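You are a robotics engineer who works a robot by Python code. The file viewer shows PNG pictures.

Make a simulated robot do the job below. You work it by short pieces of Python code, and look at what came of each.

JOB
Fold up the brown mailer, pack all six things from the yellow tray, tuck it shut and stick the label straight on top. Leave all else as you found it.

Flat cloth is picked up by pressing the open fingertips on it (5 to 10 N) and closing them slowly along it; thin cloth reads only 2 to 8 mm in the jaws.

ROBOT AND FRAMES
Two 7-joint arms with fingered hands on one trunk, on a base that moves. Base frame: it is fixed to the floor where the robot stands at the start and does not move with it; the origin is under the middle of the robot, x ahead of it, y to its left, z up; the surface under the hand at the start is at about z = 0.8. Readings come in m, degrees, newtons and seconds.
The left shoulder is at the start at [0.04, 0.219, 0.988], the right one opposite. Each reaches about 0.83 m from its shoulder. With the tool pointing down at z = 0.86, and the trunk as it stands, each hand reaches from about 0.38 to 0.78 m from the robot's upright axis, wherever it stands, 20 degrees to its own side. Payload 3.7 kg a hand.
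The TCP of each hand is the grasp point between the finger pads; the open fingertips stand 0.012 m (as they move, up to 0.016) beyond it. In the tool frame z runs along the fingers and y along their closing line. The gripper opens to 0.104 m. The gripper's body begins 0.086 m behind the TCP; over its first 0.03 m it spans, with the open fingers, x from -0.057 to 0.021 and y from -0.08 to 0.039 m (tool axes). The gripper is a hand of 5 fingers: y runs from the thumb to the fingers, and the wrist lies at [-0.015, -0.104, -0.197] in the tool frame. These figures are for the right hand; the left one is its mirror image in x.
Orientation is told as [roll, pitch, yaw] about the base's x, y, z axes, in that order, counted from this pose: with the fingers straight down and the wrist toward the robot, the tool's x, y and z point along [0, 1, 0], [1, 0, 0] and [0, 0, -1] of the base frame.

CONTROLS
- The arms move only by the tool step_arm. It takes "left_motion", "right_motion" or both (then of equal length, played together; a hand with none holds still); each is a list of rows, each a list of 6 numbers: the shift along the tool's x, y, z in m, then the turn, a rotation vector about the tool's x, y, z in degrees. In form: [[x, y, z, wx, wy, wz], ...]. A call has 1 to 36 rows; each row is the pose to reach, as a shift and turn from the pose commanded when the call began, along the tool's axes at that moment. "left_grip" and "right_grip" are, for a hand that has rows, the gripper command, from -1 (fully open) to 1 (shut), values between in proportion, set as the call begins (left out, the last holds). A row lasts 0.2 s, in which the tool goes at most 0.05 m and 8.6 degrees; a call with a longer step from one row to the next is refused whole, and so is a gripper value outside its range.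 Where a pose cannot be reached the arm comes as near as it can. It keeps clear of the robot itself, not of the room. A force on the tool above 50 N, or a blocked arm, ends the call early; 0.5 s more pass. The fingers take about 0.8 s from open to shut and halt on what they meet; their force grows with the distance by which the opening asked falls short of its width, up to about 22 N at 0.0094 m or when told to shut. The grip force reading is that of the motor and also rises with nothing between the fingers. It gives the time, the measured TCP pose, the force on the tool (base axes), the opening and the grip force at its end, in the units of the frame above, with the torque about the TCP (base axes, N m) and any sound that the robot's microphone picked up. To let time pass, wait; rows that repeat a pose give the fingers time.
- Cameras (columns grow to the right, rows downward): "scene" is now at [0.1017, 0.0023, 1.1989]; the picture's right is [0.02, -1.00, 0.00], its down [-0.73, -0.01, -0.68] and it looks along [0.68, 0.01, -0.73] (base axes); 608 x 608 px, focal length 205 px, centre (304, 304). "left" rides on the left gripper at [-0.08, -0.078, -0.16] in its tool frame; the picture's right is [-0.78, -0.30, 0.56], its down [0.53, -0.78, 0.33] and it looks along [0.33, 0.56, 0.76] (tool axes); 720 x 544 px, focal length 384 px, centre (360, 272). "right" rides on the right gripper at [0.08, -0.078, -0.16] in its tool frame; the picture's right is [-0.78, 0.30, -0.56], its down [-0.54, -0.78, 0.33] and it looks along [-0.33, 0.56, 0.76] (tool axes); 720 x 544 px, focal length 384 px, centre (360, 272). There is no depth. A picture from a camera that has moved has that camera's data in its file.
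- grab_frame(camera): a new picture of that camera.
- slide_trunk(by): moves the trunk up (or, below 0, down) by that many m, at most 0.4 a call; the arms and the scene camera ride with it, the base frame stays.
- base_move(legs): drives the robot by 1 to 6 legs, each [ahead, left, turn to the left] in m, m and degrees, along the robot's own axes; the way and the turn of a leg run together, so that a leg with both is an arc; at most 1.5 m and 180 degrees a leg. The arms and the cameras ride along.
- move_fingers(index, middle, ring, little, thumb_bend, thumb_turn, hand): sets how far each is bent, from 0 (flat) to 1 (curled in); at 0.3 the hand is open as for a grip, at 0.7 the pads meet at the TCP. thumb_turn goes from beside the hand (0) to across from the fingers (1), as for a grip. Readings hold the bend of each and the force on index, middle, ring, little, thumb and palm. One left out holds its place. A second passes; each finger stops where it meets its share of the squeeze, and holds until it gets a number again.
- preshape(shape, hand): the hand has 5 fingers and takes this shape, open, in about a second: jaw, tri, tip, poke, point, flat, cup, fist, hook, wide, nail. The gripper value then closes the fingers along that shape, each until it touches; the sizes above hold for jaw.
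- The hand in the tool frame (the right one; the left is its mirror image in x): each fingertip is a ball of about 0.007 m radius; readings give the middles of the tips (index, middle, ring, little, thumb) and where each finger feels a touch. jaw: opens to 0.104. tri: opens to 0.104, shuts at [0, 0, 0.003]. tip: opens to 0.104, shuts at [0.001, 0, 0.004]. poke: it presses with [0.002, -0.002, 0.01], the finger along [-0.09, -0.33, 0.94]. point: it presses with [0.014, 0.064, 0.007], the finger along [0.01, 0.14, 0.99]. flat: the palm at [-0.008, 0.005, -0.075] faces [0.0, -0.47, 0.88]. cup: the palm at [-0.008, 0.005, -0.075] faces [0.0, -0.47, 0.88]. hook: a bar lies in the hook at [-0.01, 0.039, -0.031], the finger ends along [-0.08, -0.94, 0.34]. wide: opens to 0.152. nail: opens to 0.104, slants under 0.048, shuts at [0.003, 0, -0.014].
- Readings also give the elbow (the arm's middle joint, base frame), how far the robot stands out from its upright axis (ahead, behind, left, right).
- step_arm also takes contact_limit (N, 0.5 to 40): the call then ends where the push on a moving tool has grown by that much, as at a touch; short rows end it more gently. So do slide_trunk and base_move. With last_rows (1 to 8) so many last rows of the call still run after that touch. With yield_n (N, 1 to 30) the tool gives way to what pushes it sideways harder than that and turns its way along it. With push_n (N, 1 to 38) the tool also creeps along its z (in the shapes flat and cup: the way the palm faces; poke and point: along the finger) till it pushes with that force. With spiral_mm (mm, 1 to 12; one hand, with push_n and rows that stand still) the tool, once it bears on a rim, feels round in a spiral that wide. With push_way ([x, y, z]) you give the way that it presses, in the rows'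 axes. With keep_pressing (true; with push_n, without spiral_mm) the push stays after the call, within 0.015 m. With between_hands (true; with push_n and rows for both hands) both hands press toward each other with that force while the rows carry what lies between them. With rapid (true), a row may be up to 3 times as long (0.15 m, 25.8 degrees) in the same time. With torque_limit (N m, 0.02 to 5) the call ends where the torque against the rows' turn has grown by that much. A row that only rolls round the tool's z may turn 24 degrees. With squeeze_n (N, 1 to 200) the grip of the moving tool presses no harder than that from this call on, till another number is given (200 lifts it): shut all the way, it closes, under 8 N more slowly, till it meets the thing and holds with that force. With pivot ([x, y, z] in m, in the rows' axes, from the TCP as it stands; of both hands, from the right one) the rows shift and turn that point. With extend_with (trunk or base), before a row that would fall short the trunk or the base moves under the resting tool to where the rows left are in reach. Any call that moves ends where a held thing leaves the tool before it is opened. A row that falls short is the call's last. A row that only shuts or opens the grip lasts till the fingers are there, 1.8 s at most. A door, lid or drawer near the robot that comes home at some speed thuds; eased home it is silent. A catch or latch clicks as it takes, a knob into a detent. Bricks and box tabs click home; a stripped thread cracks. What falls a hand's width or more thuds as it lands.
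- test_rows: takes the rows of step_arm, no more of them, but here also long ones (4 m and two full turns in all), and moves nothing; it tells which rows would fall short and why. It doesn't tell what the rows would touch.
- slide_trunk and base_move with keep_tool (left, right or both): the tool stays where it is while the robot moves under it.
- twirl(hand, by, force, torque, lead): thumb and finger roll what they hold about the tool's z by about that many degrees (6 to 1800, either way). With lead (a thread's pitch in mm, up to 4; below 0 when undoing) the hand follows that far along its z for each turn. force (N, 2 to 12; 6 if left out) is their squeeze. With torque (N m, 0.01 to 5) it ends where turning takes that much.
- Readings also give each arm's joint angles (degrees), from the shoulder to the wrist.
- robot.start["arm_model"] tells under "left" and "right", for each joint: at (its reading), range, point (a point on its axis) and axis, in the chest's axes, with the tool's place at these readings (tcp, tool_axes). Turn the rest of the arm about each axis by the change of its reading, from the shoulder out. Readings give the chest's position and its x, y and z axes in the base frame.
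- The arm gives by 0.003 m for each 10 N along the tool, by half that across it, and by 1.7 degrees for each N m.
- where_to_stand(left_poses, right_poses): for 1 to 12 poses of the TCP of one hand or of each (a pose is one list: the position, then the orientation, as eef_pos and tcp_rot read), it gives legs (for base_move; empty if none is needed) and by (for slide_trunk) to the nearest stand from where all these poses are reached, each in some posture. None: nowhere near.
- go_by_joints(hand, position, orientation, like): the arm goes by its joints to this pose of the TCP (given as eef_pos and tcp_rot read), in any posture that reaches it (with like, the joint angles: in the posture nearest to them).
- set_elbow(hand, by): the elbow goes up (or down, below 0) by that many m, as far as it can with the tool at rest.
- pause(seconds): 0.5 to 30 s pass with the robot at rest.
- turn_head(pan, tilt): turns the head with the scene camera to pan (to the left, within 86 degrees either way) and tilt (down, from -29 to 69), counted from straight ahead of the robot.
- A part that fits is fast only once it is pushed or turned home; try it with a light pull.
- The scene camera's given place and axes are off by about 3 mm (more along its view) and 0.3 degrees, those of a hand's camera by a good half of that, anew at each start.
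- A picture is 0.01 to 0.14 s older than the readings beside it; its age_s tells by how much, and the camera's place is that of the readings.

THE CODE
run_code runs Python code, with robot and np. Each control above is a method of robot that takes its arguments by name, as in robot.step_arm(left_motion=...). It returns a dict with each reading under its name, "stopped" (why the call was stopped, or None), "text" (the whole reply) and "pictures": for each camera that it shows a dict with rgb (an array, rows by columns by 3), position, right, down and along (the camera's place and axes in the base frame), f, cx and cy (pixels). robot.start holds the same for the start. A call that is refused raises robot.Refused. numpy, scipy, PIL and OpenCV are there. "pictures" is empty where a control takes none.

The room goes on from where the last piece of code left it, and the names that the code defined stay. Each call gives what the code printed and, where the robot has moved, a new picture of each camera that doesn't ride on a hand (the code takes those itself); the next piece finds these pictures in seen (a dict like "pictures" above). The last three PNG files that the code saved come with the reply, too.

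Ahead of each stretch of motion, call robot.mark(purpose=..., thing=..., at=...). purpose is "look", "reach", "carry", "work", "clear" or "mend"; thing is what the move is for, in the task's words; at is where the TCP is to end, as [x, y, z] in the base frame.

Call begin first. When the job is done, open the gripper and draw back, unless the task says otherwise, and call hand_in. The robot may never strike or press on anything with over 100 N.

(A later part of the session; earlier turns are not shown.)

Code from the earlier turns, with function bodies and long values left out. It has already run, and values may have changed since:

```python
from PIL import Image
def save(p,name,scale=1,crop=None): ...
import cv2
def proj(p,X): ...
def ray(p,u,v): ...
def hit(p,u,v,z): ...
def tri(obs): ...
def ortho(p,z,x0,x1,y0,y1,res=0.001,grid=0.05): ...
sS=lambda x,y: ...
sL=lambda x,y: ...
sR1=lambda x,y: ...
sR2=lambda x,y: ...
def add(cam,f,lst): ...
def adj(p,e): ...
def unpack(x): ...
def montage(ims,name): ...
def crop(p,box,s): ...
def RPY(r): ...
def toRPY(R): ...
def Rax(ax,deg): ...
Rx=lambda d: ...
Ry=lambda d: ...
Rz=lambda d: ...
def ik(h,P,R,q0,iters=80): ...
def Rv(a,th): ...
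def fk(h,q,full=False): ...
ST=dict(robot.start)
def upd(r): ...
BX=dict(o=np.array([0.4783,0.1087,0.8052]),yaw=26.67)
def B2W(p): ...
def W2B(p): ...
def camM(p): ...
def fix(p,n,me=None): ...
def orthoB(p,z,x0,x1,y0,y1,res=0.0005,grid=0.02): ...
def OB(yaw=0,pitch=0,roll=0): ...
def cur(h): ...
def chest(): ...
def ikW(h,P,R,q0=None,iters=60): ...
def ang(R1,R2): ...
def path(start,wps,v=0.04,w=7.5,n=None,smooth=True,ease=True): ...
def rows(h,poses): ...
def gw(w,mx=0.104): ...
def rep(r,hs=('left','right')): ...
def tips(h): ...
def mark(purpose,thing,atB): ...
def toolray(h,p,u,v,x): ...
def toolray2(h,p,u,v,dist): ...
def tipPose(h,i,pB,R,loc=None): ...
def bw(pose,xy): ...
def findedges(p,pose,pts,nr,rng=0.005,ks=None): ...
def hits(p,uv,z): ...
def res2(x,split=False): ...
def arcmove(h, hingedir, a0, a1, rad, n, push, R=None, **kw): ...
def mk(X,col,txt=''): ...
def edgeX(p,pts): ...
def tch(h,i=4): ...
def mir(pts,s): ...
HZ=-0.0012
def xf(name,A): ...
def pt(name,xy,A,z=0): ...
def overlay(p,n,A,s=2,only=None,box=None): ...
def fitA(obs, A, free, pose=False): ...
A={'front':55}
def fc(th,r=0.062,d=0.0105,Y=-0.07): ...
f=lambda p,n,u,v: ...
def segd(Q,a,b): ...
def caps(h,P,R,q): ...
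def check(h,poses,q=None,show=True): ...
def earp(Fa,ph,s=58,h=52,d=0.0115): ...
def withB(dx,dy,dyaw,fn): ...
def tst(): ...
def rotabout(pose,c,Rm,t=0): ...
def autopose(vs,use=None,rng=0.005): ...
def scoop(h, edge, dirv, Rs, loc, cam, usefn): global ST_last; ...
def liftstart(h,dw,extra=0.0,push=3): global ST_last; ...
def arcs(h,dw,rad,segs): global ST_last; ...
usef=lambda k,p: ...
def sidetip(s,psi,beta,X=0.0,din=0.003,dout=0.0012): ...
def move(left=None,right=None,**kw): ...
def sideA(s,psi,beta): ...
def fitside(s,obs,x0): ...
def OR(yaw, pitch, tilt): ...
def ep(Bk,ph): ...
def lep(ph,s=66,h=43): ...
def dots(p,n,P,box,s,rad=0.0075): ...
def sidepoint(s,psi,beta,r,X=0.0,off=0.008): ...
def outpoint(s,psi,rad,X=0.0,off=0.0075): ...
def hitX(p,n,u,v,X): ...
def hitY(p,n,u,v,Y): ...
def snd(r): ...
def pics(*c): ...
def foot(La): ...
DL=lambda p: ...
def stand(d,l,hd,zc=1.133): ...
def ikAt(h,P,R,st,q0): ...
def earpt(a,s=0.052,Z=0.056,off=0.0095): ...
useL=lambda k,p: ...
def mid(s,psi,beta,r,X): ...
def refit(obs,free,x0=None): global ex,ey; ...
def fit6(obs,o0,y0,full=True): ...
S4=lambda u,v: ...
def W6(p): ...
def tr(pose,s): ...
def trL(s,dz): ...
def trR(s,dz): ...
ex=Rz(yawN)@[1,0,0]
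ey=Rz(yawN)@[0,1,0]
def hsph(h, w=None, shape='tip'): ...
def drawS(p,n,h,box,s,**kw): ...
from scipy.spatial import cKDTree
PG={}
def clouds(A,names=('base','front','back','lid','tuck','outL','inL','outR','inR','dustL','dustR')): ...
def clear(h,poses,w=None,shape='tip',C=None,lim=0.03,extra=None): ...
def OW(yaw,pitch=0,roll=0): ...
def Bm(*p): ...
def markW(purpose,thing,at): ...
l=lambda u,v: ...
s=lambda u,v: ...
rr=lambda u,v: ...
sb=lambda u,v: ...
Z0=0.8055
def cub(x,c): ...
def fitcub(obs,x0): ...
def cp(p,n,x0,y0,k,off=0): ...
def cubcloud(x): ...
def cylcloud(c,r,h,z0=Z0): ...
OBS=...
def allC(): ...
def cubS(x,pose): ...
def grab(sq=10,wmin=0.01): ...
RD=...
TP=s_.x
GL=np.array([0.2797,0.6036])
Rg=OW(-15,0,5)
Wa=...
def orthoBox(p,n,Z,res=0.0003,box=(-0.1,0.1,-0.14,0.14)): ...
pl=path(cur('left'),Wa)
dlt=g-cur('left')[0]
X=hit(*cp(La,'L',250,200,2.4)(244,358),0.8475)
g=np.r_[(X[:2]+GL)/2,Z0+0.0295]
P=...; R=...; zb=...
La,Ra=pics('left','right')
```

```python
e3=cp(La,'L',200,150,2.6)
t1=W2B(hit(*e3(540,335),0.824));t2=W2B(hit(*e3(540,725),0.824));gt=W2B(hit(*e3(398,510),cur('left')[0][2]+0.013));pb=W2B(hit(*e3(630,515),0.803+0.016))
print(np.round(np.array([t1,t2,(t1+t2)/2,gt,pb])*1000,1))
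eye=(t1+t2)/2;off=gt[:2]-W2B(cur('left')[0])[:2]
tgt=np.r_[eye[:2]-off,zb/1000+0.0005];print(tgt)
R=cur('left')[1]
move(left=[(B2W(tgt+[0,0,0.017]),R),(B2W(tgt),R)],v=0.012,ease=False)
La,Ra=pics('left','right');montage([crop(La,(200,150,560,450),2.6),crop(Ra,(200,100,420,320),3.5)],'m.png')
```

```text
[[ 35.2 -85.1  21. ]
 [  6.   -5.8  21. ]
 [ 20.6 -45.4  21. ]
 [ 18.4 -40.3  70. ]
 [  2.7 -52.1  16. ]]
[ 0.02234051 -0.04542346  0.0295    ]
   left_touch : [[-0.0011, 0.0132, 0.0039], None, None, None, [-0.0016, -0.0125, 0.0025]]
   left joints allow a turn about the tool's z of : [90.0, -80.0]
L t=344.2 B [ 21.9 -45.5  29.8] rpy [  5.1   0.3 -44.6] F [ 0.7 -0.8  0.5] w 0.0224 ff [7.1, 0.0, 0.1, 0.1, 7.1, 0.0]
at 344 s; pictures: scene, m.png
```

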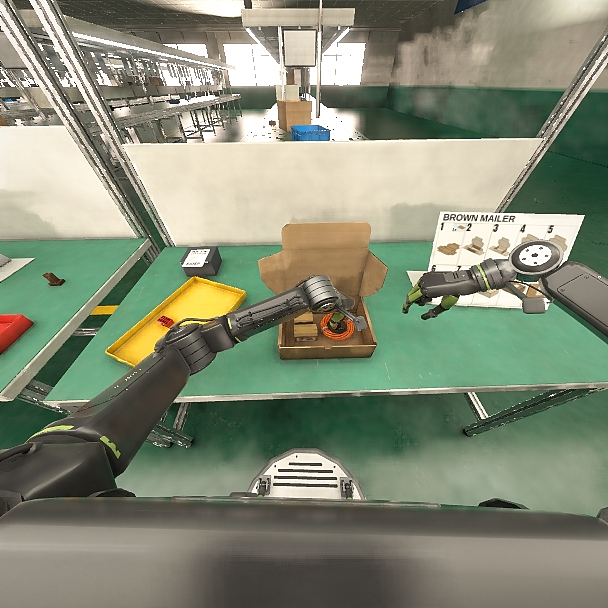

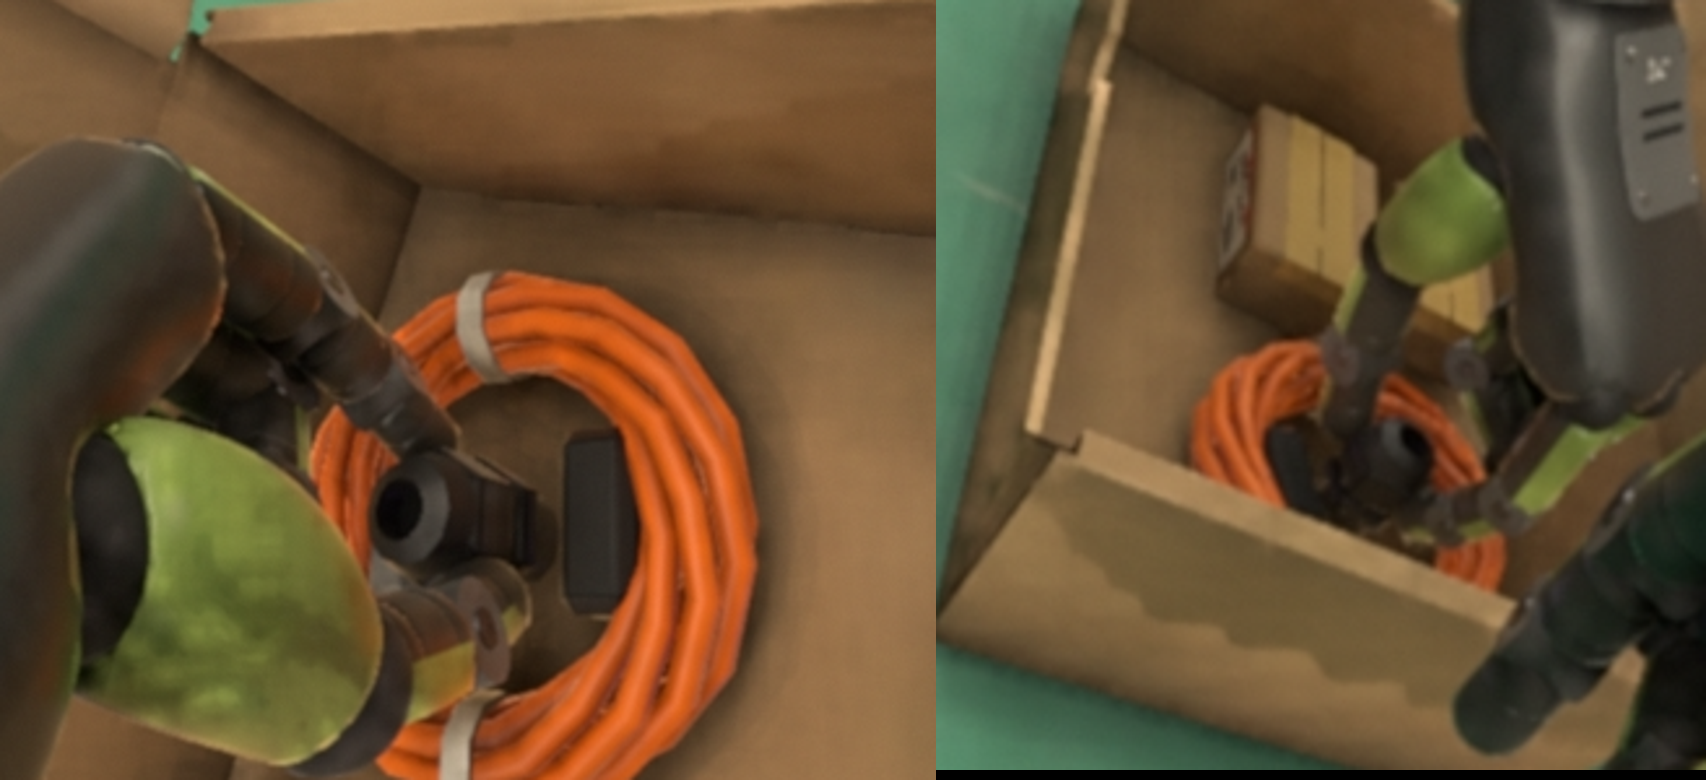

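```python
OBS.pop('gland',None);OBS['red']=cubcloud(RD)
P,R=cur('left')
g=np.r_[RD[:2],Z0+0.0148];Rg=OW(RD[2],0,8)
Wa=[(P+[0,0,0.035],R),(Bm(12,-15,118),OB(-46,0,5)),(Bm(-5,180,130),OB(-42,0,6)),(g+[0.0,-0.10,0.10],OW(-14,0,8)),(g+[0,-0.005,0.045],Rg),(g,Rg)]
pl=path(cur('left'),Wa);clear('left',pl,0.048,C=allC());check('left',pl)
markW('reach','red connector',g)
move(left=[(P+[0,0,-0.0005],R)]*2+pl,raw=True,lg=gw(0.046))
dlt=g-cur('left')[0];print(dlt)
La,Ra=pics('left','right');montage([crop(La,(200,150,560,450),2.6),crop(Ra,(200,100,420,320),3.5)],'m.png')
```

```text
left {'back': (29, 'row0', (47, 22, -47)), 'lid': (17, 'row0', (47, 22, -47)), 'red': (9, 'row18', (0, -31, 2))}
left {'easel': (np.float64(0.315), 'palm'), 'table': (np.float64(0.089), 'palm')} [ 36.  72. -43.  87.  79. -46. -18.]
   left_touch : [[-0.0031, 0.0332, 0.0132], None, None, None, None]
   left joints allow a turn about the tool's z of : [100.0, -210.0]
L t=351.7 B [ 51.1 504.6  14.6] rpy [  7.9   0.  -25.8] F [ 0.5 -0.8  0.6] w 0.0445 ff [0.3, 0.0, 0.0, 0.0, 0.0, 0.1]
[-0.00336558  0.00212115  0.0027    ]
at 352 s; pictures: scene, m.png
```

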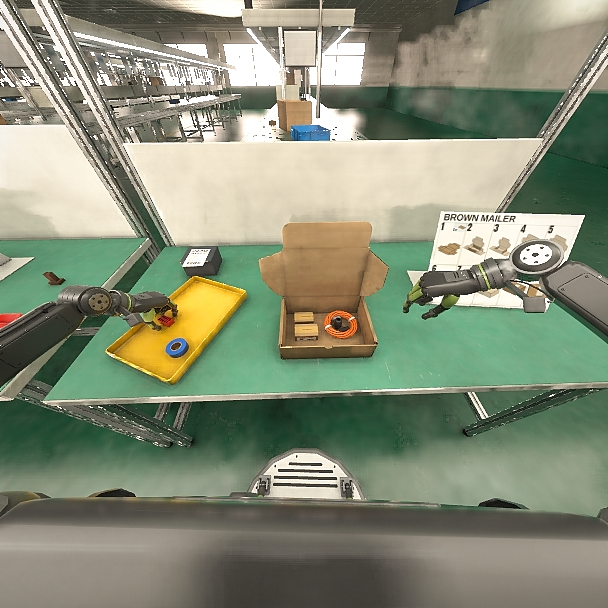

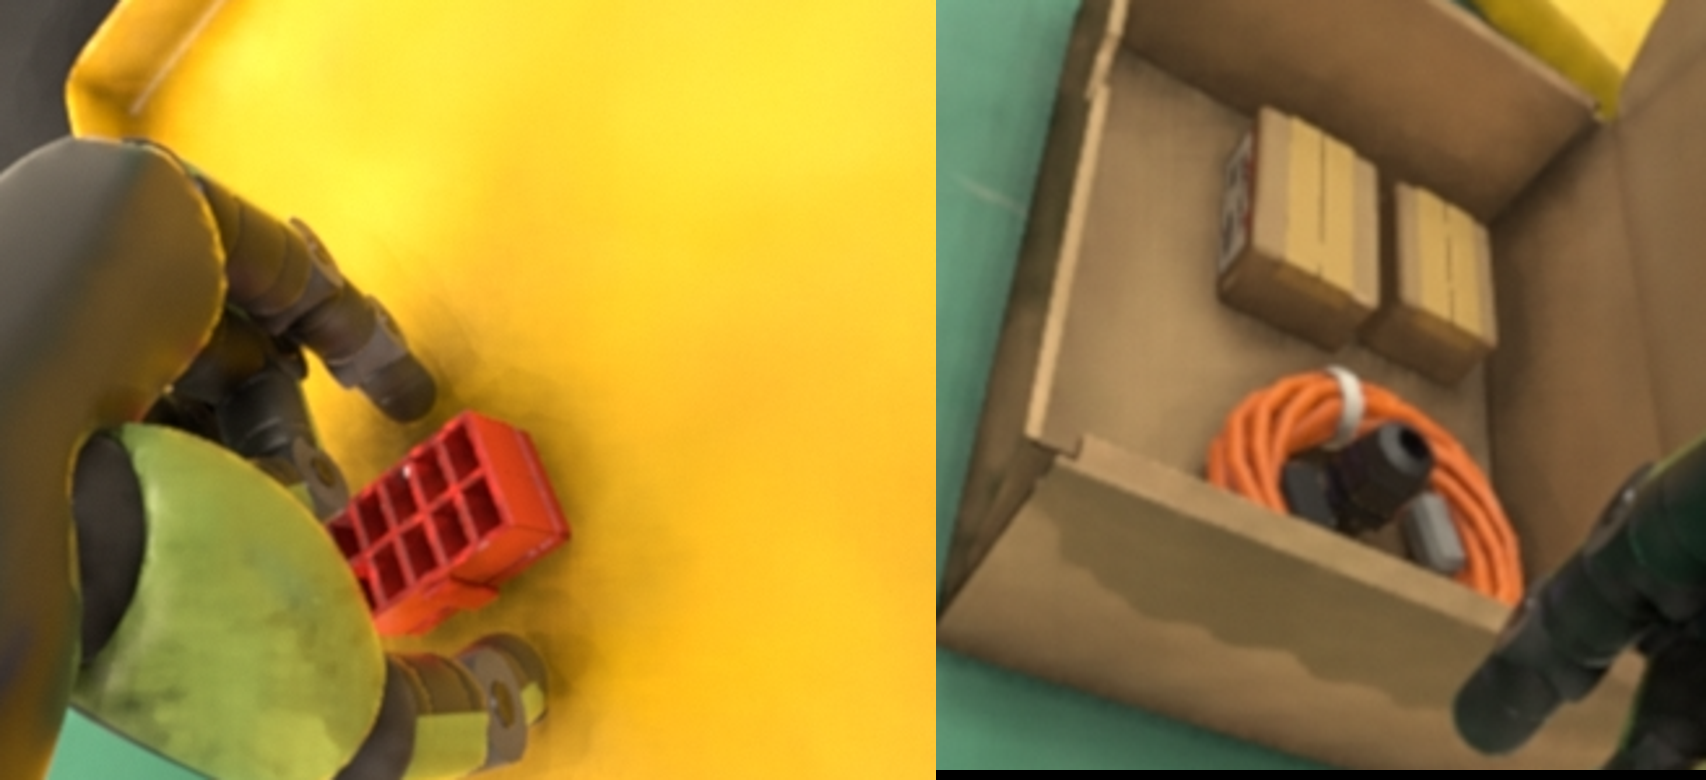

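```python
orthoBox(Ra,'R',0.016).save('o.png')
P,R=cur('left')
move(left=[(g+[-0.001,0,0],R)],raw=True,lg=gw(0.038),quiet=True)
if grab(9,0.015):
    P,R=cur('left');zb=(P[2]-Z0)*1000;Rp=OB(-88,0,8)
    Wb=[(P+[-0.001,-0.002,0.05],R),(Bm(20,380,118),OB(-42,0,8)),(Bm(-25,190,122),OB(-72,0,8)),(Bm(-42,20,110),Rp),(Bm(-44,-3,70),Rp),(Bm(-44,-4,zb+2),Rp)]
    clear('left',path(cur('left'),Wb),0.07,extra=cubS(RD,(P,R)))
    markW('carry','red connector',Wb[-1][0])
    move(left=Wb,v=0.038)
La,Ra=pics('left','right');montage([crop(La,(100,50,650,500),1.6),crop(Ra,(170,0,570,360),2)],'m.png')
```

```text
left_mean force : [0.03, 0.08, 0.01]
   left_touch : [[0.0002, 0.0109, 0.0036], None, None, None, [-0.0003, -0.0129, 0.0019]]
   right_mean force : [-0.04, 0.18, 0.1]
   left joints allow a turn about the tool's z of : [110.0, -190.0]
L t=353.5 B [ 48.3 508.5  18. ] rpy [  7.9   0.  -25.8] F [-0.   1.   0.9] w 0.0223 ff [6.1, 0.1, 0.0, 0.1, 6.1, 0.0]
[[0.0002, 0.0109, 0.0036], None, None, None, [-0.0003, -0.0129, 0.0019]]
left {'outL': (29, 'row11', (17, 0, 18)), 'inL': (29, 'row11', (-22, 1, 13)), 'front': (19, 'row17', (-23, -11, 13)), 'base': (2, 'row17', (-22, 12, 13))}
   left_touch : [[-0.0007, 0.0123, 0.0041], None, None, None, [-0.0016, -0.0116, 0.003]]
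   left joints allow a turn about the tool's z of : [160.0, -110.0]
L t=358.3 B [-45.4  -2.7  18.4] rpy [  8.1  -0.2 -87.8] F [-0.6  0.7 -0.5] w 0.0201 ff [7.4, 0.0, 0.1, 0.0, 7.5, 0.0]
at 358 s; pictures: scene, o.png, m.png
```

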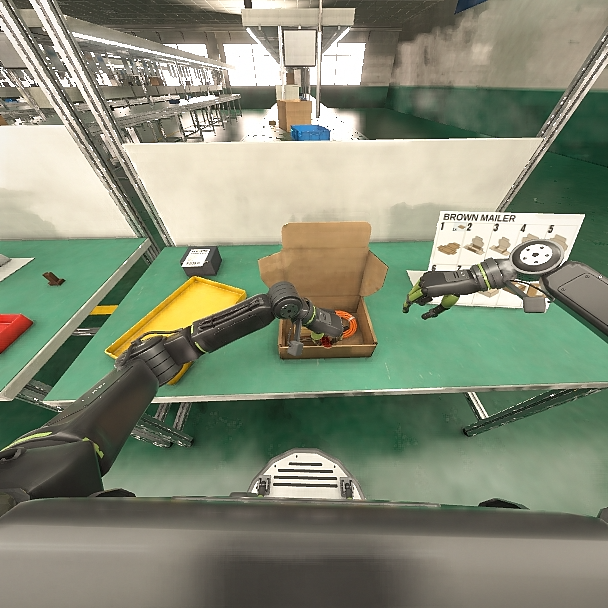

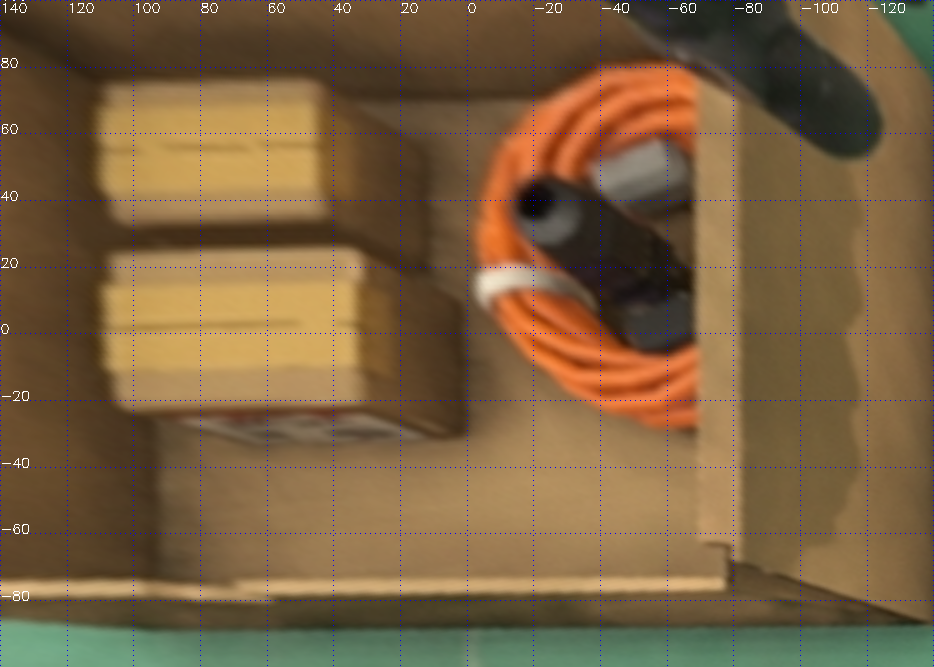

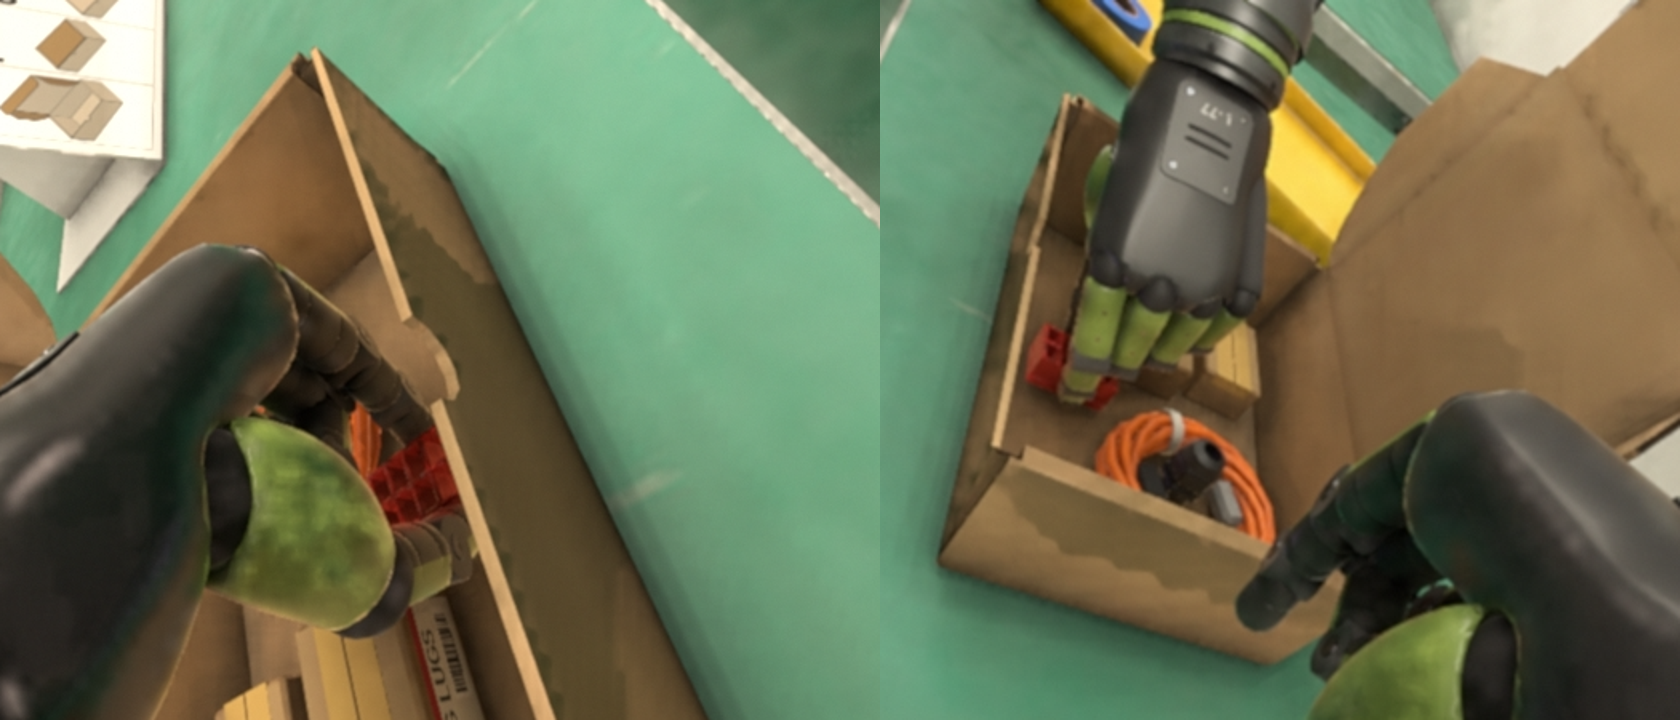

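```python
OBS.pop('red',None)
P,R=cur('left');Pd=Bm(-40.5,-3,zb+0.3)
move(left=[(Pd,R)],raw=True,quiet=True)
P,R=cur('left')
g=np.r_[TP[:2],Z0+0.0155];Rg=OW(-15,0,5)
Wa=[(P+[0,0,0.04],R),(Bm(-38,20,112),OB(-84,0,8)),(Bm(-40,200,125),OB(-58,0,6)),(g+[0.0,-0.07,0.095],OW(-20,0,5)),(g+[0,-0.004,0.045],Rg),(g+[-0.001,0.001,0.001],Rg)]
pl=path(cur('left'),Wa);clear('left',pl,0.074,C=allC());check('left',pl)
markW('reach','blue tape roll',g)
move(left=[(P,R)]*2+pl,raw=True,lg=gw(0.074))
dlt=g-cur('left')[0];print(dlt)
La,Ra=pics('left','right');montage([crop(La,(200,150,560,500),2.3),crop(Ra,(200,100,420,320),3.5)],'m.png')
```

```text
left {'base': (29, 'row0', (0, -44, 2)), 'tray': (21, 'row15', (0, -44, 2)), 'tape': (4, 'row15', (-1, 44, 3))}
left {'easel': (np.float64(0.368), 'palm'), 'table': (np.float64(0.092), 'palm')} [ 26.  89. -47. 114.  74. -34.  -0.]
   left joints allow a turn about the tool's z of : [180.0, -150.0]
L t=364.7 B [-52.8 432.4  19. ] rpy [  5.1   0.  -31. ] F [ 0.1 -0.1  0. ] w 0.0745 ff [0.0, 0.0, 0.1, 0.0, 0.0, 0.1]
[ 0.00201298 -0.00121707 -0.001     ]
at 365 s; pictures: scene, m.png
```

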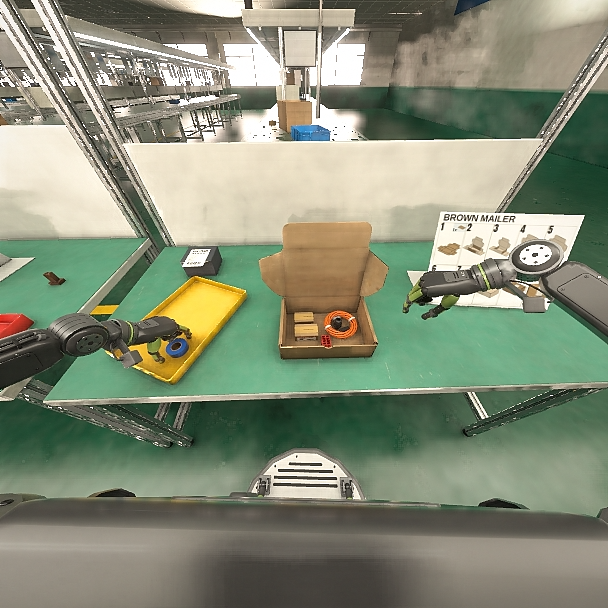

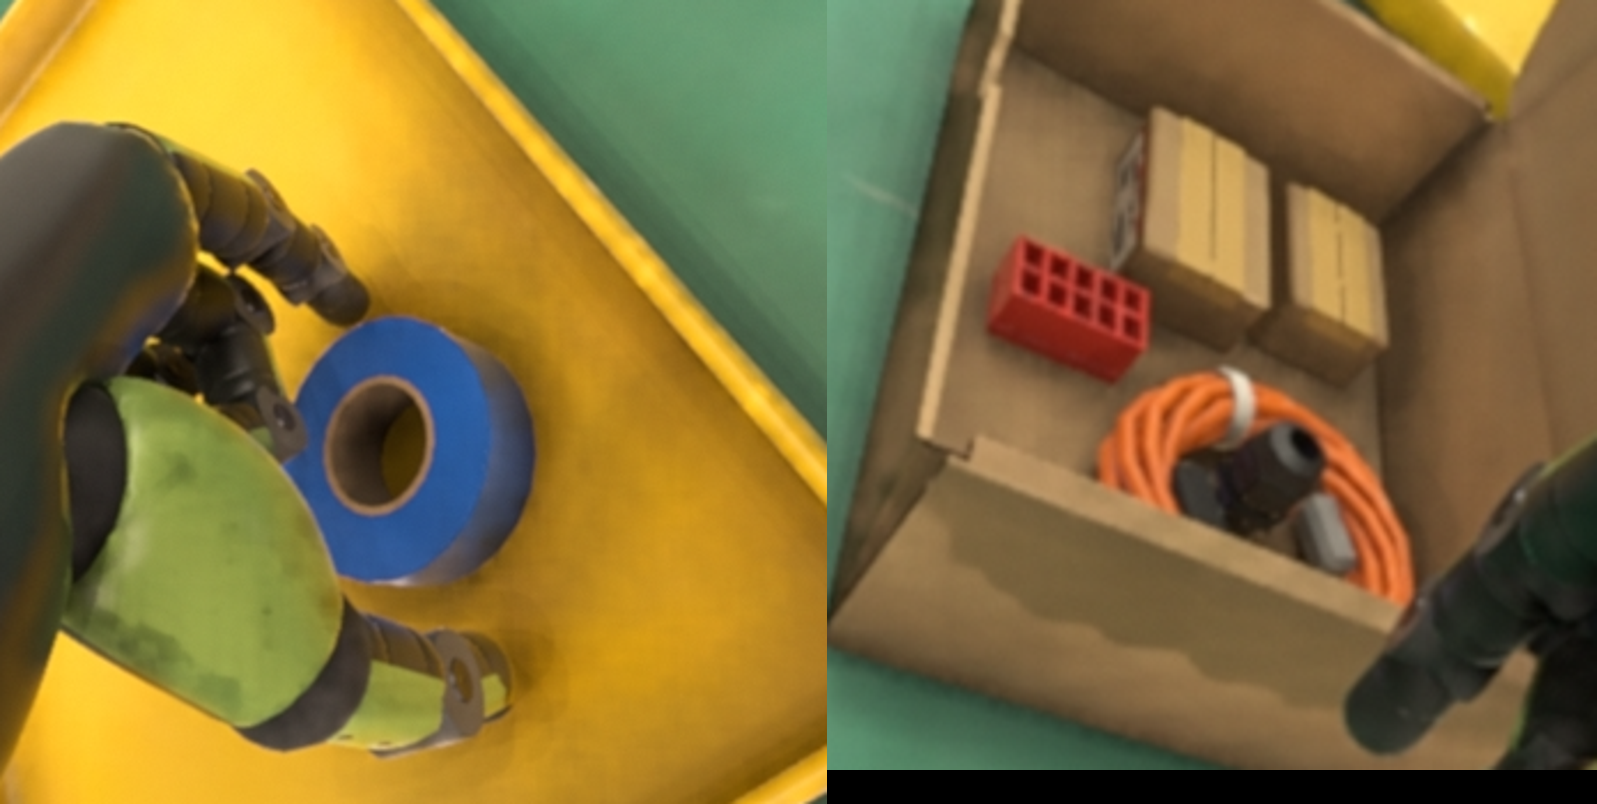

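```python
P,R=cur('left')
X=hit(*cp(La,'L',200,150,2.3)(380,446),0.8245);print(X,g)
g=np.r_[(X[:2]+TP[:2])/2,Z0+0.0145]
move(left=[(g,R)],raw=True,lg=gw(0.066),quiet=True)
if grab(10,0.045):
    P,R=cur('left');zb=(P[2]-Z0)*1000;Rp=OB(-80,0,5)
    Wb=[(P+[0.001,-0.002,0.05],R),(Bm(-35,330,118),OB(-42,0,5)),(Bm(-10,180,125),OB(-66,0,5)),(Bm(13,68,112),Rp),(Bm(19,54,82),Rp),(Bm(20,53,zb+26.4+2),Rp)]
    clear('left',path(cur('left'),Wb),0.07)
    markW('carry','blue tape roll',Wb[-1][0])
    move(left=Wb,v=0.038)
La,Ra=pics('left','right');montage([crop(La,(100,50,650,500),1.6),crop(Ra,(170,0,570,360),2)],'m.png')
```

```text
[0.22779725 0.56614042 0.8245    ] [0.22881298 0.56528293 0.821     ]
   left_mean force : [0.15, -0.07, 0.24]
   left_touch : [[-0.001, 0.0234, 0.0038], None, None, None, [0.0008, -0.028, 0.003]]
   right_mean force : [-0.06, 0.08, -0.08]
   left joints allow a turn about the tool's z of : [180.0, -150.0]
L t=366.9 B [-49.6 431.9  16.8] rpy [  5.1   0.  -31. ] F [ 0.   0.  -0.8] w 0.0464 ff [9.1, 0.0, 0.0, 0.0, 9.1, 0.0]
[[-0.001, 0.0234, 0.0038], None, None, None, [0.0008, -0.028, 0.003]]
left {'inL': (9, 'row13', (0, -49, -22)), 'lid': (18, 'row13', (47, 22, -47)), 'outL': (18, 'row13', (0, -49, -22)), 'back': (23, 'row13', (47, 22, -47))}
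   left_touch : [[0.0004, 0.0238, 0.0046], None, None, None, [0.0007, -0.0277, 0.0027]]
   left joints allow a turn about the tool's z of : [140.0, -110.0]
L t=370.4 B [21.  50.  41.9] rpy [  5.4  -0.2 -79.8] F [0.2 0.  2.2] w 0.046 ff [9.5, 0.0, 0.0, 0.0, 9.5, 0.0]
at 370 s; pictures: scene, m.png
```

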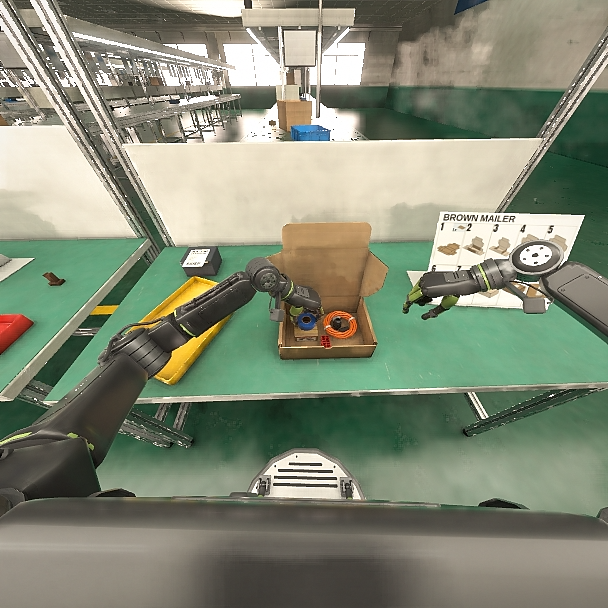

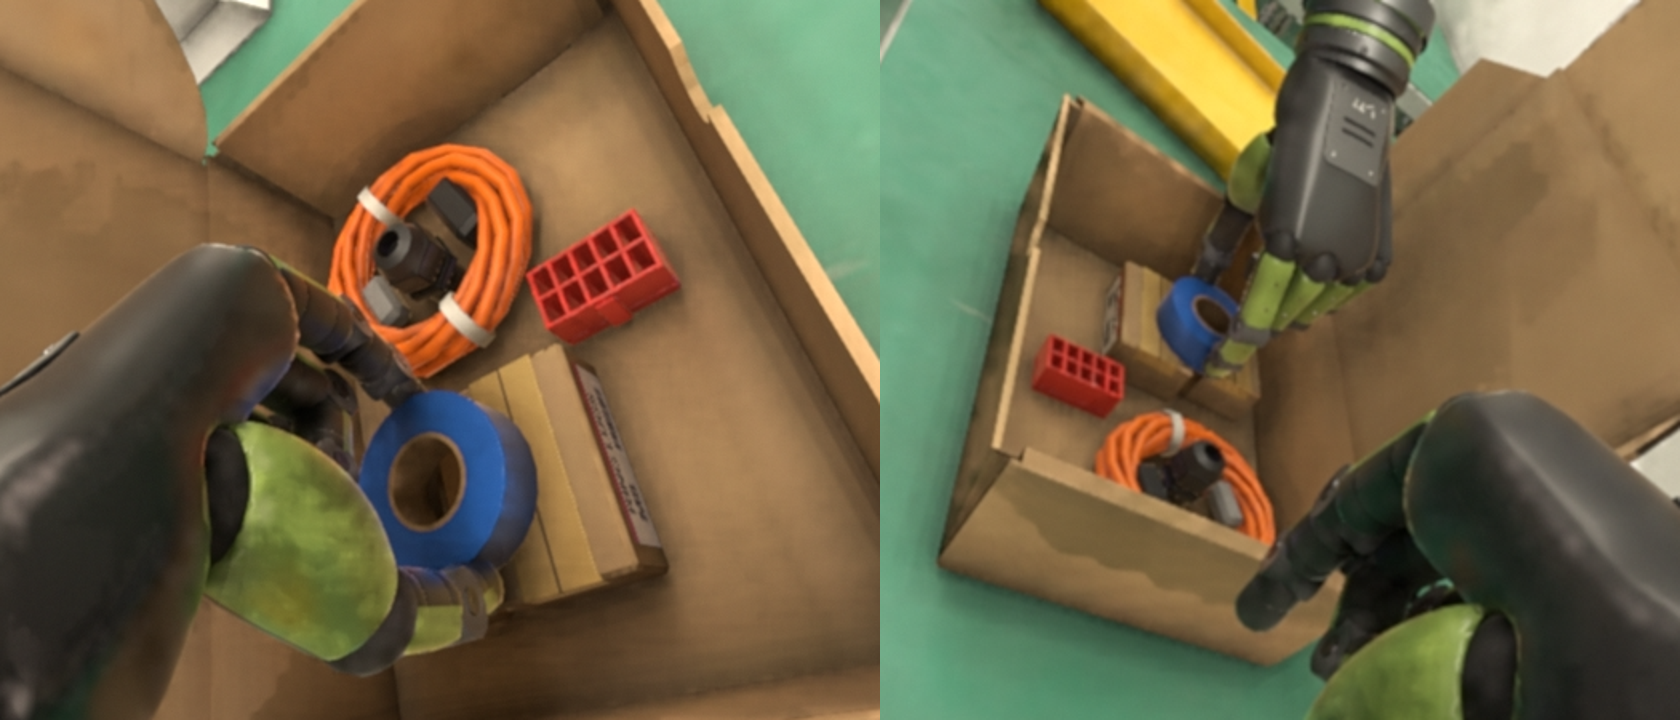

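```python
print(HZ,ST['left_fingertips'],ST['right_fingertips'],ST['right_width'])
print({k:list(zip(*[[j['range'] for j in robot.start['arm_model'][k]['joints']]])) if 'joints' in robot.start['arm_model'][k] else robot.start['arm_model'][k].keys() for k in('left','right')})
print(ST['left_joint angles'],ST['right_joint angles'])
montage([overlay(Ra,'R',A,1.5,only=['lid','tuck','dustL','back','front']),overlay(seen['scene'],'S',A,5,only=['lid','tuck','dustL','dustR'],box=(250,210,400,370))],'m.png')
```

```text
-0.0012 [[0.0004, 0.0288, 0.0045], [0.0093, -0.0028, -0.058], [0.0249, -0.0039, -0.0659], [0.037, -0.0063, -0.0703], [-0.0004, -0.0326, 0.0034]] [[-0.0002, 0.024, 0.0035], [-0.0089, -0.0048, -0.0474], [-0.0259, -0.0077, -0.0552], [-0.0357, -0.0075, -0.062], [0.0, -0.0255, 0.0029]] 0.0345
{'left': dict_keys(['at', 'range', 'point', 'axis', 'slides', 'tcp', 'tool_axes']), 'right': dict_keys(['at', 'range', 'point', 'axis', 'slides', 'tcp', 'tool_axes'])}
[56.6, 23.5, -59.2, 92.0, 68.7, -68.5, -24.1] [57.9, 70.0, -53.2, 96.6, 120.7, -69.1, -58.9]
at 370 s; pictures: m.png
```

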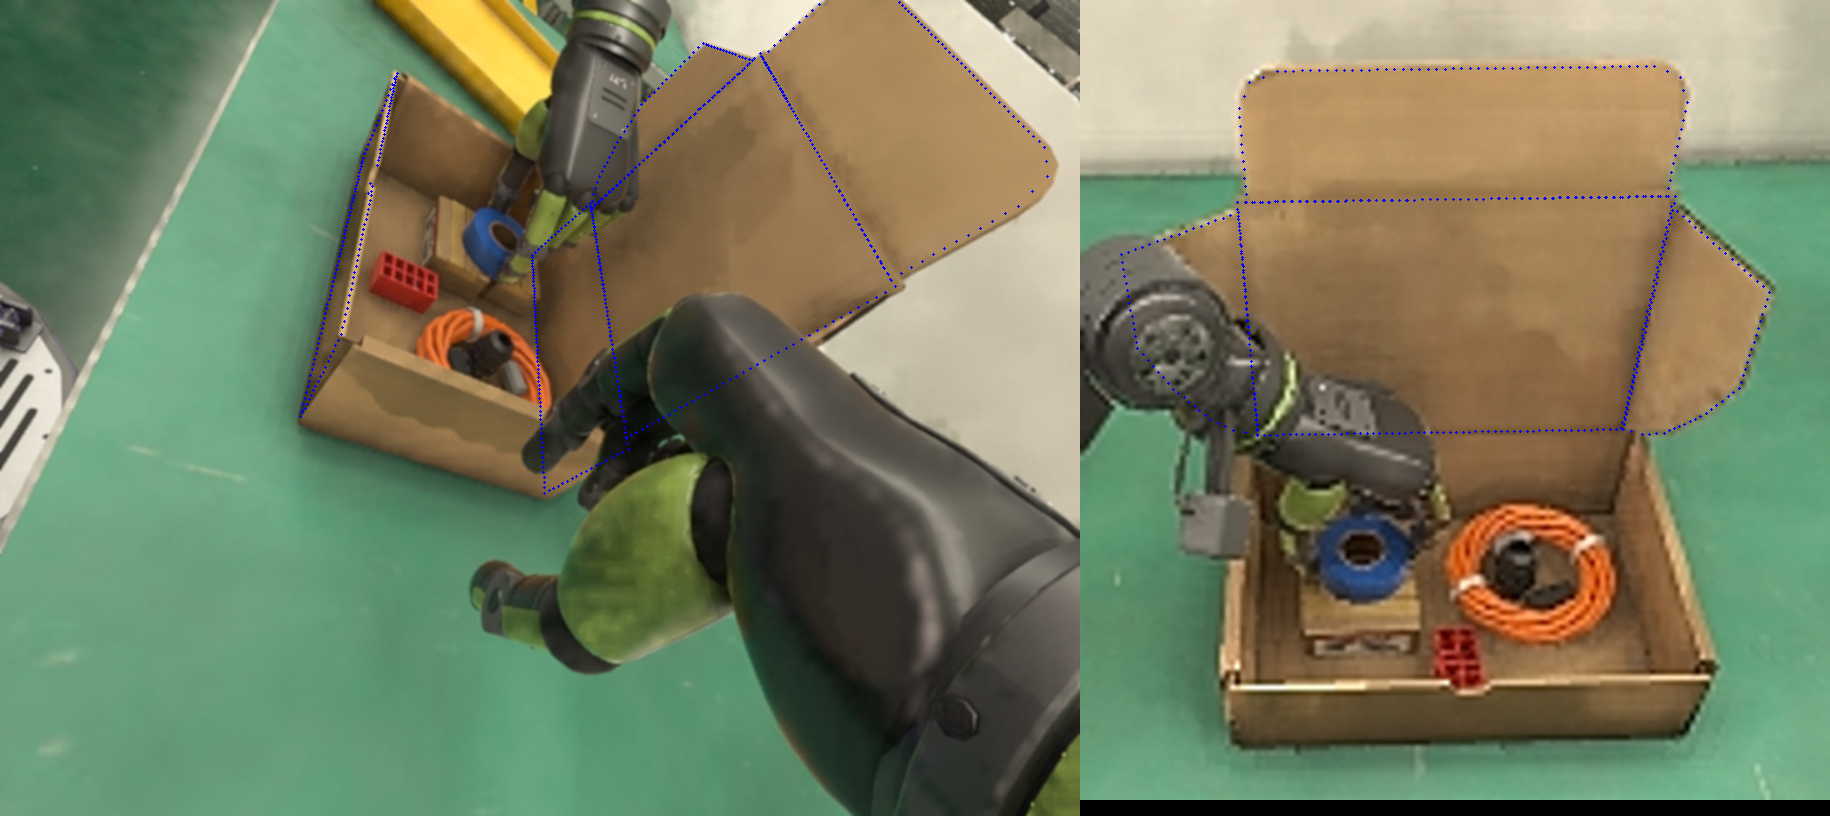

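```python
RG={h:np.array(robot.start['arm_model'][h]['range']) for h in('left','right')};print(RG['left'].T,RG['right'].T)
def AA(**k):
    a=dict(A);a.update(k);return a
def lidA(lam,back=84.2,**k): return AA(back=back,lid=lam+90-back,**k)
def WP(name,xy,Aa,z=0): return B2W(pt(name,xy,Aa,z))
def unit(v): v=np.asarray(v,float);return v/np.linalg.norm(v)
def cgrasp(h,Aa,uT=122,vT=53,uI=130,yI=92,rho=50):
    sg=1 if h=='left' else -1
    T=WP('dustL' if sg>0 else 'dustR',(160+uT,sg*(117+vT)),Aa,-0.0105);I=WP('lid',(160+uI,sg*yI),Aa,-0.0105)
    y=unit(I-T);dn=WP('lid',(160,0),Aa)-WP('lid',(300,0),Aa);z=unit(dn-y*(dn@y))
    z=Rax(y,-sg*rho)@z
    return T,I,np.c_[np.cross(y,z),y,z]
def jm(h,poses,q=None):
    q=ST[h+'_joint angles'] if q is None else q;m=999;em=0
    for P,R in poses:
        q,e,el=ikW(h,P,R,q);m=min(m,np.minimum(q-RG[h][:,0],RG[h][:,1]-q).min());em=max(em,e)
    return round(m,1),round(em,4),np.round(q)
def mind(h,pose,w,Aa,names,skip=0.012,shape='tip'):
    S=hsph(h,w,shape);keep=S[:,2]<-skip;S=S[keep];W=pose[0]+S[:,:3]@pose[1].T;best=(9,'')
    for k in names:
        Rm,t=xf(k,Aa);Q=(W2B(W)-t)@Rm
        d=(PT[k].query(Q+[0,0,0.0015])[0]-S[:,3]-0.0015).min()
        best=min(best,(d,k))
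    return round(best[0]*1000),best[1]
PT={k:cKDTree(v) for k,v in PG.items()}
def tl(w): return np.array([0,-(w/2+0.008),0.003])
def il(w): return np.array([0,(w/2+0.0068),0.0037])
NM=['lid','tuck','dustL','dustR','outL','outR','back','front']
for h in('left','right'):
  fl='dustL' if h=='left' else 'dustR'
  for rho in(20,35,50,65,80):
    A0=lidA(2,dustL=93,dustR=93,tuck=50);T,I,R=cgrasp(h,A0,rho=rho);w=np.linalg.norm(I-T)-0.0148
    sg=1 if h=='left' else -1
    ph=[0,30,60,93] if sg>0 else [47,70,93]
    fold=[(WP(fl,(282,sg*170),{**A0,fl:f},-0.0105)-R@tl(w),R) for f in ph]
    cf=[mind(h,p,w,{**A0,fl:f},NM) for p,f in zip(fold,ph)]
    dr=[];cd=[]
    for lam in(20,40,57):
        A1=lidA(lam,90,dustL=93,dustR=93,tuck=50);T,I,R1=cgrasp(h,A1,rho=rho*(1-0.0*lam/57));p=(I-R1@il(w),R1);dr.append(p);cd.append(mind(h,p,w,A1,NM))
    print(h,rho,'w %.3f'%w,np.round(toRPY(Rz(-BX['yaw'])@R)),min(cf),min(cd),jm(h,fold[:1]),jm(h,fold),jm(h,fold+dr))
```

```text
[[ -66.  -23. -147.    2. -164. -115. -172.]
 [ 170.  147.  147.  144.  164.  115.  172.]] [[ -66.  -23. -147.    2. -164. -115. -172.]
 [ 170.  147.  147.  144.  164.  115.  172.]]
left 20 w 0.056 [-19.  -8. -27.] (-5, 'dustL') (-4, 'lid') (np.float64(43.5), np.float64(0.0), array([ 66.,  32., -42.,  85.,  69., -72.,  18.])) (np.float64(41.2), np.float64(0.0), array([ 62.,  32., -44., 101.,  63., -74.,  33.])) (np.float64(8.4), np.float64(0.0001), array([  8.,  40., -41., 133., -26., -30.,  46.]))
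left 35 w 0.056 [-34.  -8. -27.] (-4, 'dustL') (4, 'dustL') (np.float64(46.8), np.float64(0.0), array([ 63.,  32., -38.,  77.,  84., -68.,  12.])) (np.float64(46.8), np.float64(0.0), array([ 58.,  35., -40.,  96.,  77., -66.,  28.])) (np.float64(15.0), np.float64(0.0), array([  9.,  44., -33., 129.,  16., -15.,  23.]))
left 50 w 0.056 [-49.  -8. -27.] (-2, 'dustL') (10, 'dustL') (np.float64(47.6), np.float64(0.0), array([ 60.,  31., -35.,  69.,  98., -67.,   6.])) (np.float64(47.6), np.float64(0.0), array([ 53.,  35., -37.,  90.,  92., -60.,  21.])) (np.float64(23.7), np.float64(0.0001), array([ 15.,  48., -35., 120., 101., -13., -45.]))
left 65 w 0.056 [-64.  -8. -27.] (0, 'dustL') (14, 'lid') (np.float64(45.6), np.float64(0.0), array([ 58.,  28., -32.,  59., 111., -69.,   0.])) (np.float64(45.6), np.float64(0.0), array([ 49.,  33., -34.,  83., 106., -59.,  14.])) (np.float64(35.1), np.float64(0.0), array([ 11.,  31., -16., 109., 111., -44., -52.]))
left 80 w 0.056 [-79.  -8. -27.] (2, 'dustL') (15, 'dustL') (np.float64(41.5), np.float64(0.0), array([ 57.,  24., -29.,  49., 122., -73.,  -4.])) (np.float64(41.5), np.float64(0.0001), array([ 45.,  29., -30.,  76., 119., -60.,   7.])) (np.float64(41.5), np.float64(0.0001), array([ 18.,  26., -15.,  96., 120., -61., -54.]))
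right 20 w 0.056 [19. -8. 27.] (-5, 'lid') (-4, 'lid') (np.float64(55.6), np.float64(0.0), array([ 76.,  52., -63.,  88.,  95., -59.,   7.])) (np.float64(48.2), np.float64(0.0), array([ 76.,  52., -64.,  96.,  90., -58.,  16.])) (np.float64(13.2), np.float64(0.0001), array([ -5.,  57., -20., 129., -30.,  -7.,  67.]))
right 35 w 0.056 [34. -8. 27.] (3, 'lid') (4, 'dustR') (np.float64(52.0), np.float64(0.0), array([ 73.,  51., -60.,  78., 112., -61.,  -2.])) (np.float64(52.0), np.float64(0.0), array([ 72.,  52., -62.,  87., 108., -56.,   6.])) (np.float64(23.0), np.float64(0.0002), array([ -4.,  51.,  -9., 121., 115., -20., -67.]))
right 50 w 0.056 [49. -8. 27.] (9, 'dustR') (10, 'dustR') (np.float64(37.5), np.float64(0.0), array([ 69.,  47., -58.,  67., 126., -66.,  -9.])) (np.float64(37.5), np.float64(0.0), array([ 68.,  50., -59.,  78., 124., -59.,  -3.])) (np.float64(18.7), np.float64(0.0002), array([  8.,  57., -20., 110., 145., -32., -82.]))
right 65 w 0.056 [64. -8. 27.] (12, 'dustR') (14, 'lid') (np.float64(25.3), np.float64(0.0), array([ 66.,  43., -56.,  56., 139., -72., -13.])) (np.float64(25.3), np.float64(0.0), array([ 63.,  46., -56.,  69., 138., -64.,  -9.])) (np.float64(13.5), np.float64(0.0), array([ 19.,  54., -28.,  97., 150., -50., -78.]))
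right 80 w 0.056 [79. -8. 27.] (13, 'dustR') (15, 'dustR') (np.float64(14.9), np.float64(0.0), array([ 64.,  38., -54.,  44., 149., -80., -15.])) (np.float64(14.4), np.float64(0.0), array([ 59.,  42., -54.,  60., 149., -70., -11.])) (np.float64(10.8), np.float64(0.0002), array([ 29.,  48., -34.,  83., 153., -67., -72.]))
at 370 s; pictures: none, as the robot has not moved
```

```python
def Etuck(lam,tau,Y=0,back=84.2): return WP('tuck',(392.5,Y),lidA(lam,back,tuck=tau),-0.0015)
for yaw,pitch,roll in[(15,-15,0),(15,-30,0),(15,-45,0),(25,-30,15),(25,-20,25),(10,-30,25)]:
    R=OB(yaw,pitch,roll);ps=[];c=[]
    for lam,tau in[(-4.5,0),(2,30),(2,60),(2,90),(2,112)]:
        p=(Etuck(lam,tau)-R@[0,0,0.007],R);ps.append(p);c.append(mind('right',p,0.0,lidA(lam,tuck=tau),NM))
    print(yaw,pitch,roll,min(c),jm('right',ps[:1]),jm('right',ps))
A0=lidA(2,dustL=90,tuck=50)
for rho in(50,60):
  for k_ in(0.2,0.35):
    T,I,RC=cgrasp('left',A0,rho=rho,yI=88,uI=132,vT=54);w=np.linalg.norm(I-T)-0.0148
    ph=[0,15,30,60,90];ps=[]
    for f in ph:
        R=Rz(-k_*(90-f))@RC;ps.append((WP('dustL',(282,171),{**A0,'dustL':f},-0.0105)-R@tl(w),R))
    print(rho,k_,round(w,3),[mind('left',p,w,{**A0,'dustL':f},NM) for p,f in zip(ps,ph)],jm('left',ps[:1]),jm('left',ps))
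```

```text
15 -15 0 (12, 'tuck') (np.float64(36.4), np.float64(0.0), array([ 93.,  27., -67.,  94.,  56., -79.,  47.])) (np.float64(23.7), np.float64(0.0), array([ 83.,  36., -72., 120.,  45., -82.,  64.]))
15 -30 0 (19, 'tuck') (np.float64(36.9), np.float64(0.0), array([ 84.,  31., -63., 107.,  38., -73.,  54.])) (np.float64(13.6), np.float64(0.0), array([ 72.,  38., -70., 129.,  22., -79.,  67.]))
15 -45 0 (19, 'tuck') (np.float64(28.3), np.float64(0.0001), array([ 69.,  32., -55., 116.,  15., -68.,  55.])) (np.float64(8.2), np.float64(0.0001), array([ 52.,  38., -62., 134.,  -4., -73.,  64.]))
25 -30 15 (15, 'tuck') (np.float64(43.9), np.float64(0.0), array([ 84.,  40., -64., 100.,  65., -47.,  37.])) (np.float64(19.4), np.float64(0.0), array([ 69.,  51., -66., 123.,  43., -45.,  56.]))
25 -20 25 (6, 'tuck') (np.float64(55.2), np.float64(0.0), array([ 87.,  38., -65.,  89.,  87., -52.,  27.])) (np.float64(28.5), np.float64(0.0), array([ 75.,  51., -69., 115.,  69., -42.,  44.]))
10 -30 25 (16, 'tuck') (np.float64(38.7), np.float64(0.0001), array([ 81.,  41., -63., 105.,  51., -50.,  59.])) (np.float64(15.4), np.float64(0.0001), array([ 64.,  50., -64., 127.,  29., -51.,  75.]))
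50 0.2 0.06 [(4, 'dustL'), (7, 'dustL'), (9, 'dustL'), (12, 'dustL'), (8, 'dustL')] (np.float64(26.1), np.float64(0.0), array([ 74.,  18., -40.,  35., 108., -89., -23.])) (np.float64(26.1), np.float64(0.0002), array([ 56.,  35., -40.,  86.,  98., -61.,  14.]))
50 0.35 0.06 [(7, 'dustL'), (9, 'dustL'), (11, 'dustL'), (13, 'dustL'), (8, 'dustL')] (np.float64(15.3), np.float64(0.0149), array([  81.,   12.,  -43.,   20.,  110., -100.,  -35.])) (np.float64(15.3), np.float64(0.0149), array([ 57.,  36., -42.,  86., 100., -60.,  14.]))
60 0.2 0.06 [(6, 'dustL'), (8, 'dustL'), (11, 'dustL'), (14, 'dustL'), (10, 'dustL')] (np.float64(5.5), np.float64(0.0019), array([ 82.,  10., -40.,   8., 112., -97., -32.])) (np.float64(3.0), np.float64(0.0809), array([ 81.,   7., -35.,   5., 109., -95., -29.]))
60 0.35 0.06 [(9, 'dustL'), (11, 'dustL'), (12, 'dustL'), (14, 'dustL'), (10, 'dustL')] (np.float64(12.5), np.float64(0.0311), array([  78.,   13.,  -41.,   20.,  114., -102.,  -30.])) (np.float64(12.5), np.float64(0.0311), array([ 53.,  33., -38.,  81., 108., -61.,   9.]))
at 370 s; pictures: none, as the robot has not moved
```

```python
A['dustR']=47.5
A0=lidA(2,dustL=90,tuck=50)
T,I,RC=cgrasp('left',A0,rho=50,yI=88,uI=132,vT=54);wL=0.061
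def RLf(f): return Rz(-0.15*(90-f))@RC
Tpre=WP('dustL',(282,174),A,-0.0105-0.014);preL=(Tpre-RLf(0)@tl(wL),RLf(0))
print(np.round(W2B(preL[0])*1000),np.round(toRPY(Rz(-BX['yaw'])@preL[1])))
P,R=cur('left')
Lw=[(P+[0,0,0.03],R),(Bm(12,66,118),OB(-76,0,3)),(Bm(20,190,170),OB(-58,-4,-22)),(preL[0]-ex*0.045+ey*0.092,OB(-38,-8,-46)),(preL[0]+ex*0.002+ey*0.06,OB(-38,-8,-49)),preL]
Rt=OB(18,-22,10)
preR=(Etuck(-4.5,0,5)-Rt@[0,0,0.007]+[0,0,0.022],Rt)
Rw=[(Bm(-45,-205,225),OB(60,-15,3)),(Bm(20,-100,325),OB(35,-20,8)),(preR[0]+[0,0,0.01]-ex*0.012-ey*0.015,Rt),preR]
pl=path(cur('left'),Lw);pr=path(cur('right'),Rw,n=len(pl))
clear('left',pl,wL);clear('right',pr,0.002);check('left',pl);check('right',pr);print(jm('left',pl),jm('right',pr))
move(left=pl,right=pr,raw=True,test=True)
```

```text
[151. 150. 202.] [-49.  -9. -45.]
left {'lid': (19, 'row0', (47, 22, -47)), 'outL': (25, 'row0', (0, -46, -22)), 'inL': (18, 'row0', (0, -46, -22)), 'tuck': (25, 'row3', (47, 22, -94)), 'dustL': (10, 'row5', (47, 22, -63))}
right {'tuck': (15, 'row13', (0, -8, 2))}
left {'easel': (np.float64(0.405), 'palm'), 'table': (np.float64(0.129), 'upper')} [ 79.  14. -38.  21. 105. -88. -28.]
right {'easel': (np.float64(0.239), 'palm'), 'table': (np.float64(0.223), 'upper')} [ 91.  33. -65.  97.  61. -66.  46.]
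(np.float64(17.9), np.float64(0.0001), array([ 79.,  14., -38.,  21., 105., -88., -28.])) (np.float64(34.4), np.float64(0.0), array([ 91.,  33., -65.,  97.,  61., -66.,  46.]))
14 rows: every row is in reach
left fingertips at the last pose, as now bent (base frame): [[0.525, 0.335, 1.006], [0.518, 0.399, 1.035], [0.526, 0.414, 1.028], [0.53, 0.424, 1.021], [0.471, 0.366, 0.997]]
right fingertips at the last pose, as now bent (base frame): [[0.518, 0.212, 1.141], [0.491, 0.173, 1.176], [0.496, 0.156, 1.18], [0.501, 0.145, 1.184], [0.48, 0.187, 1.124]]
at 370 s; pictures: scene
```

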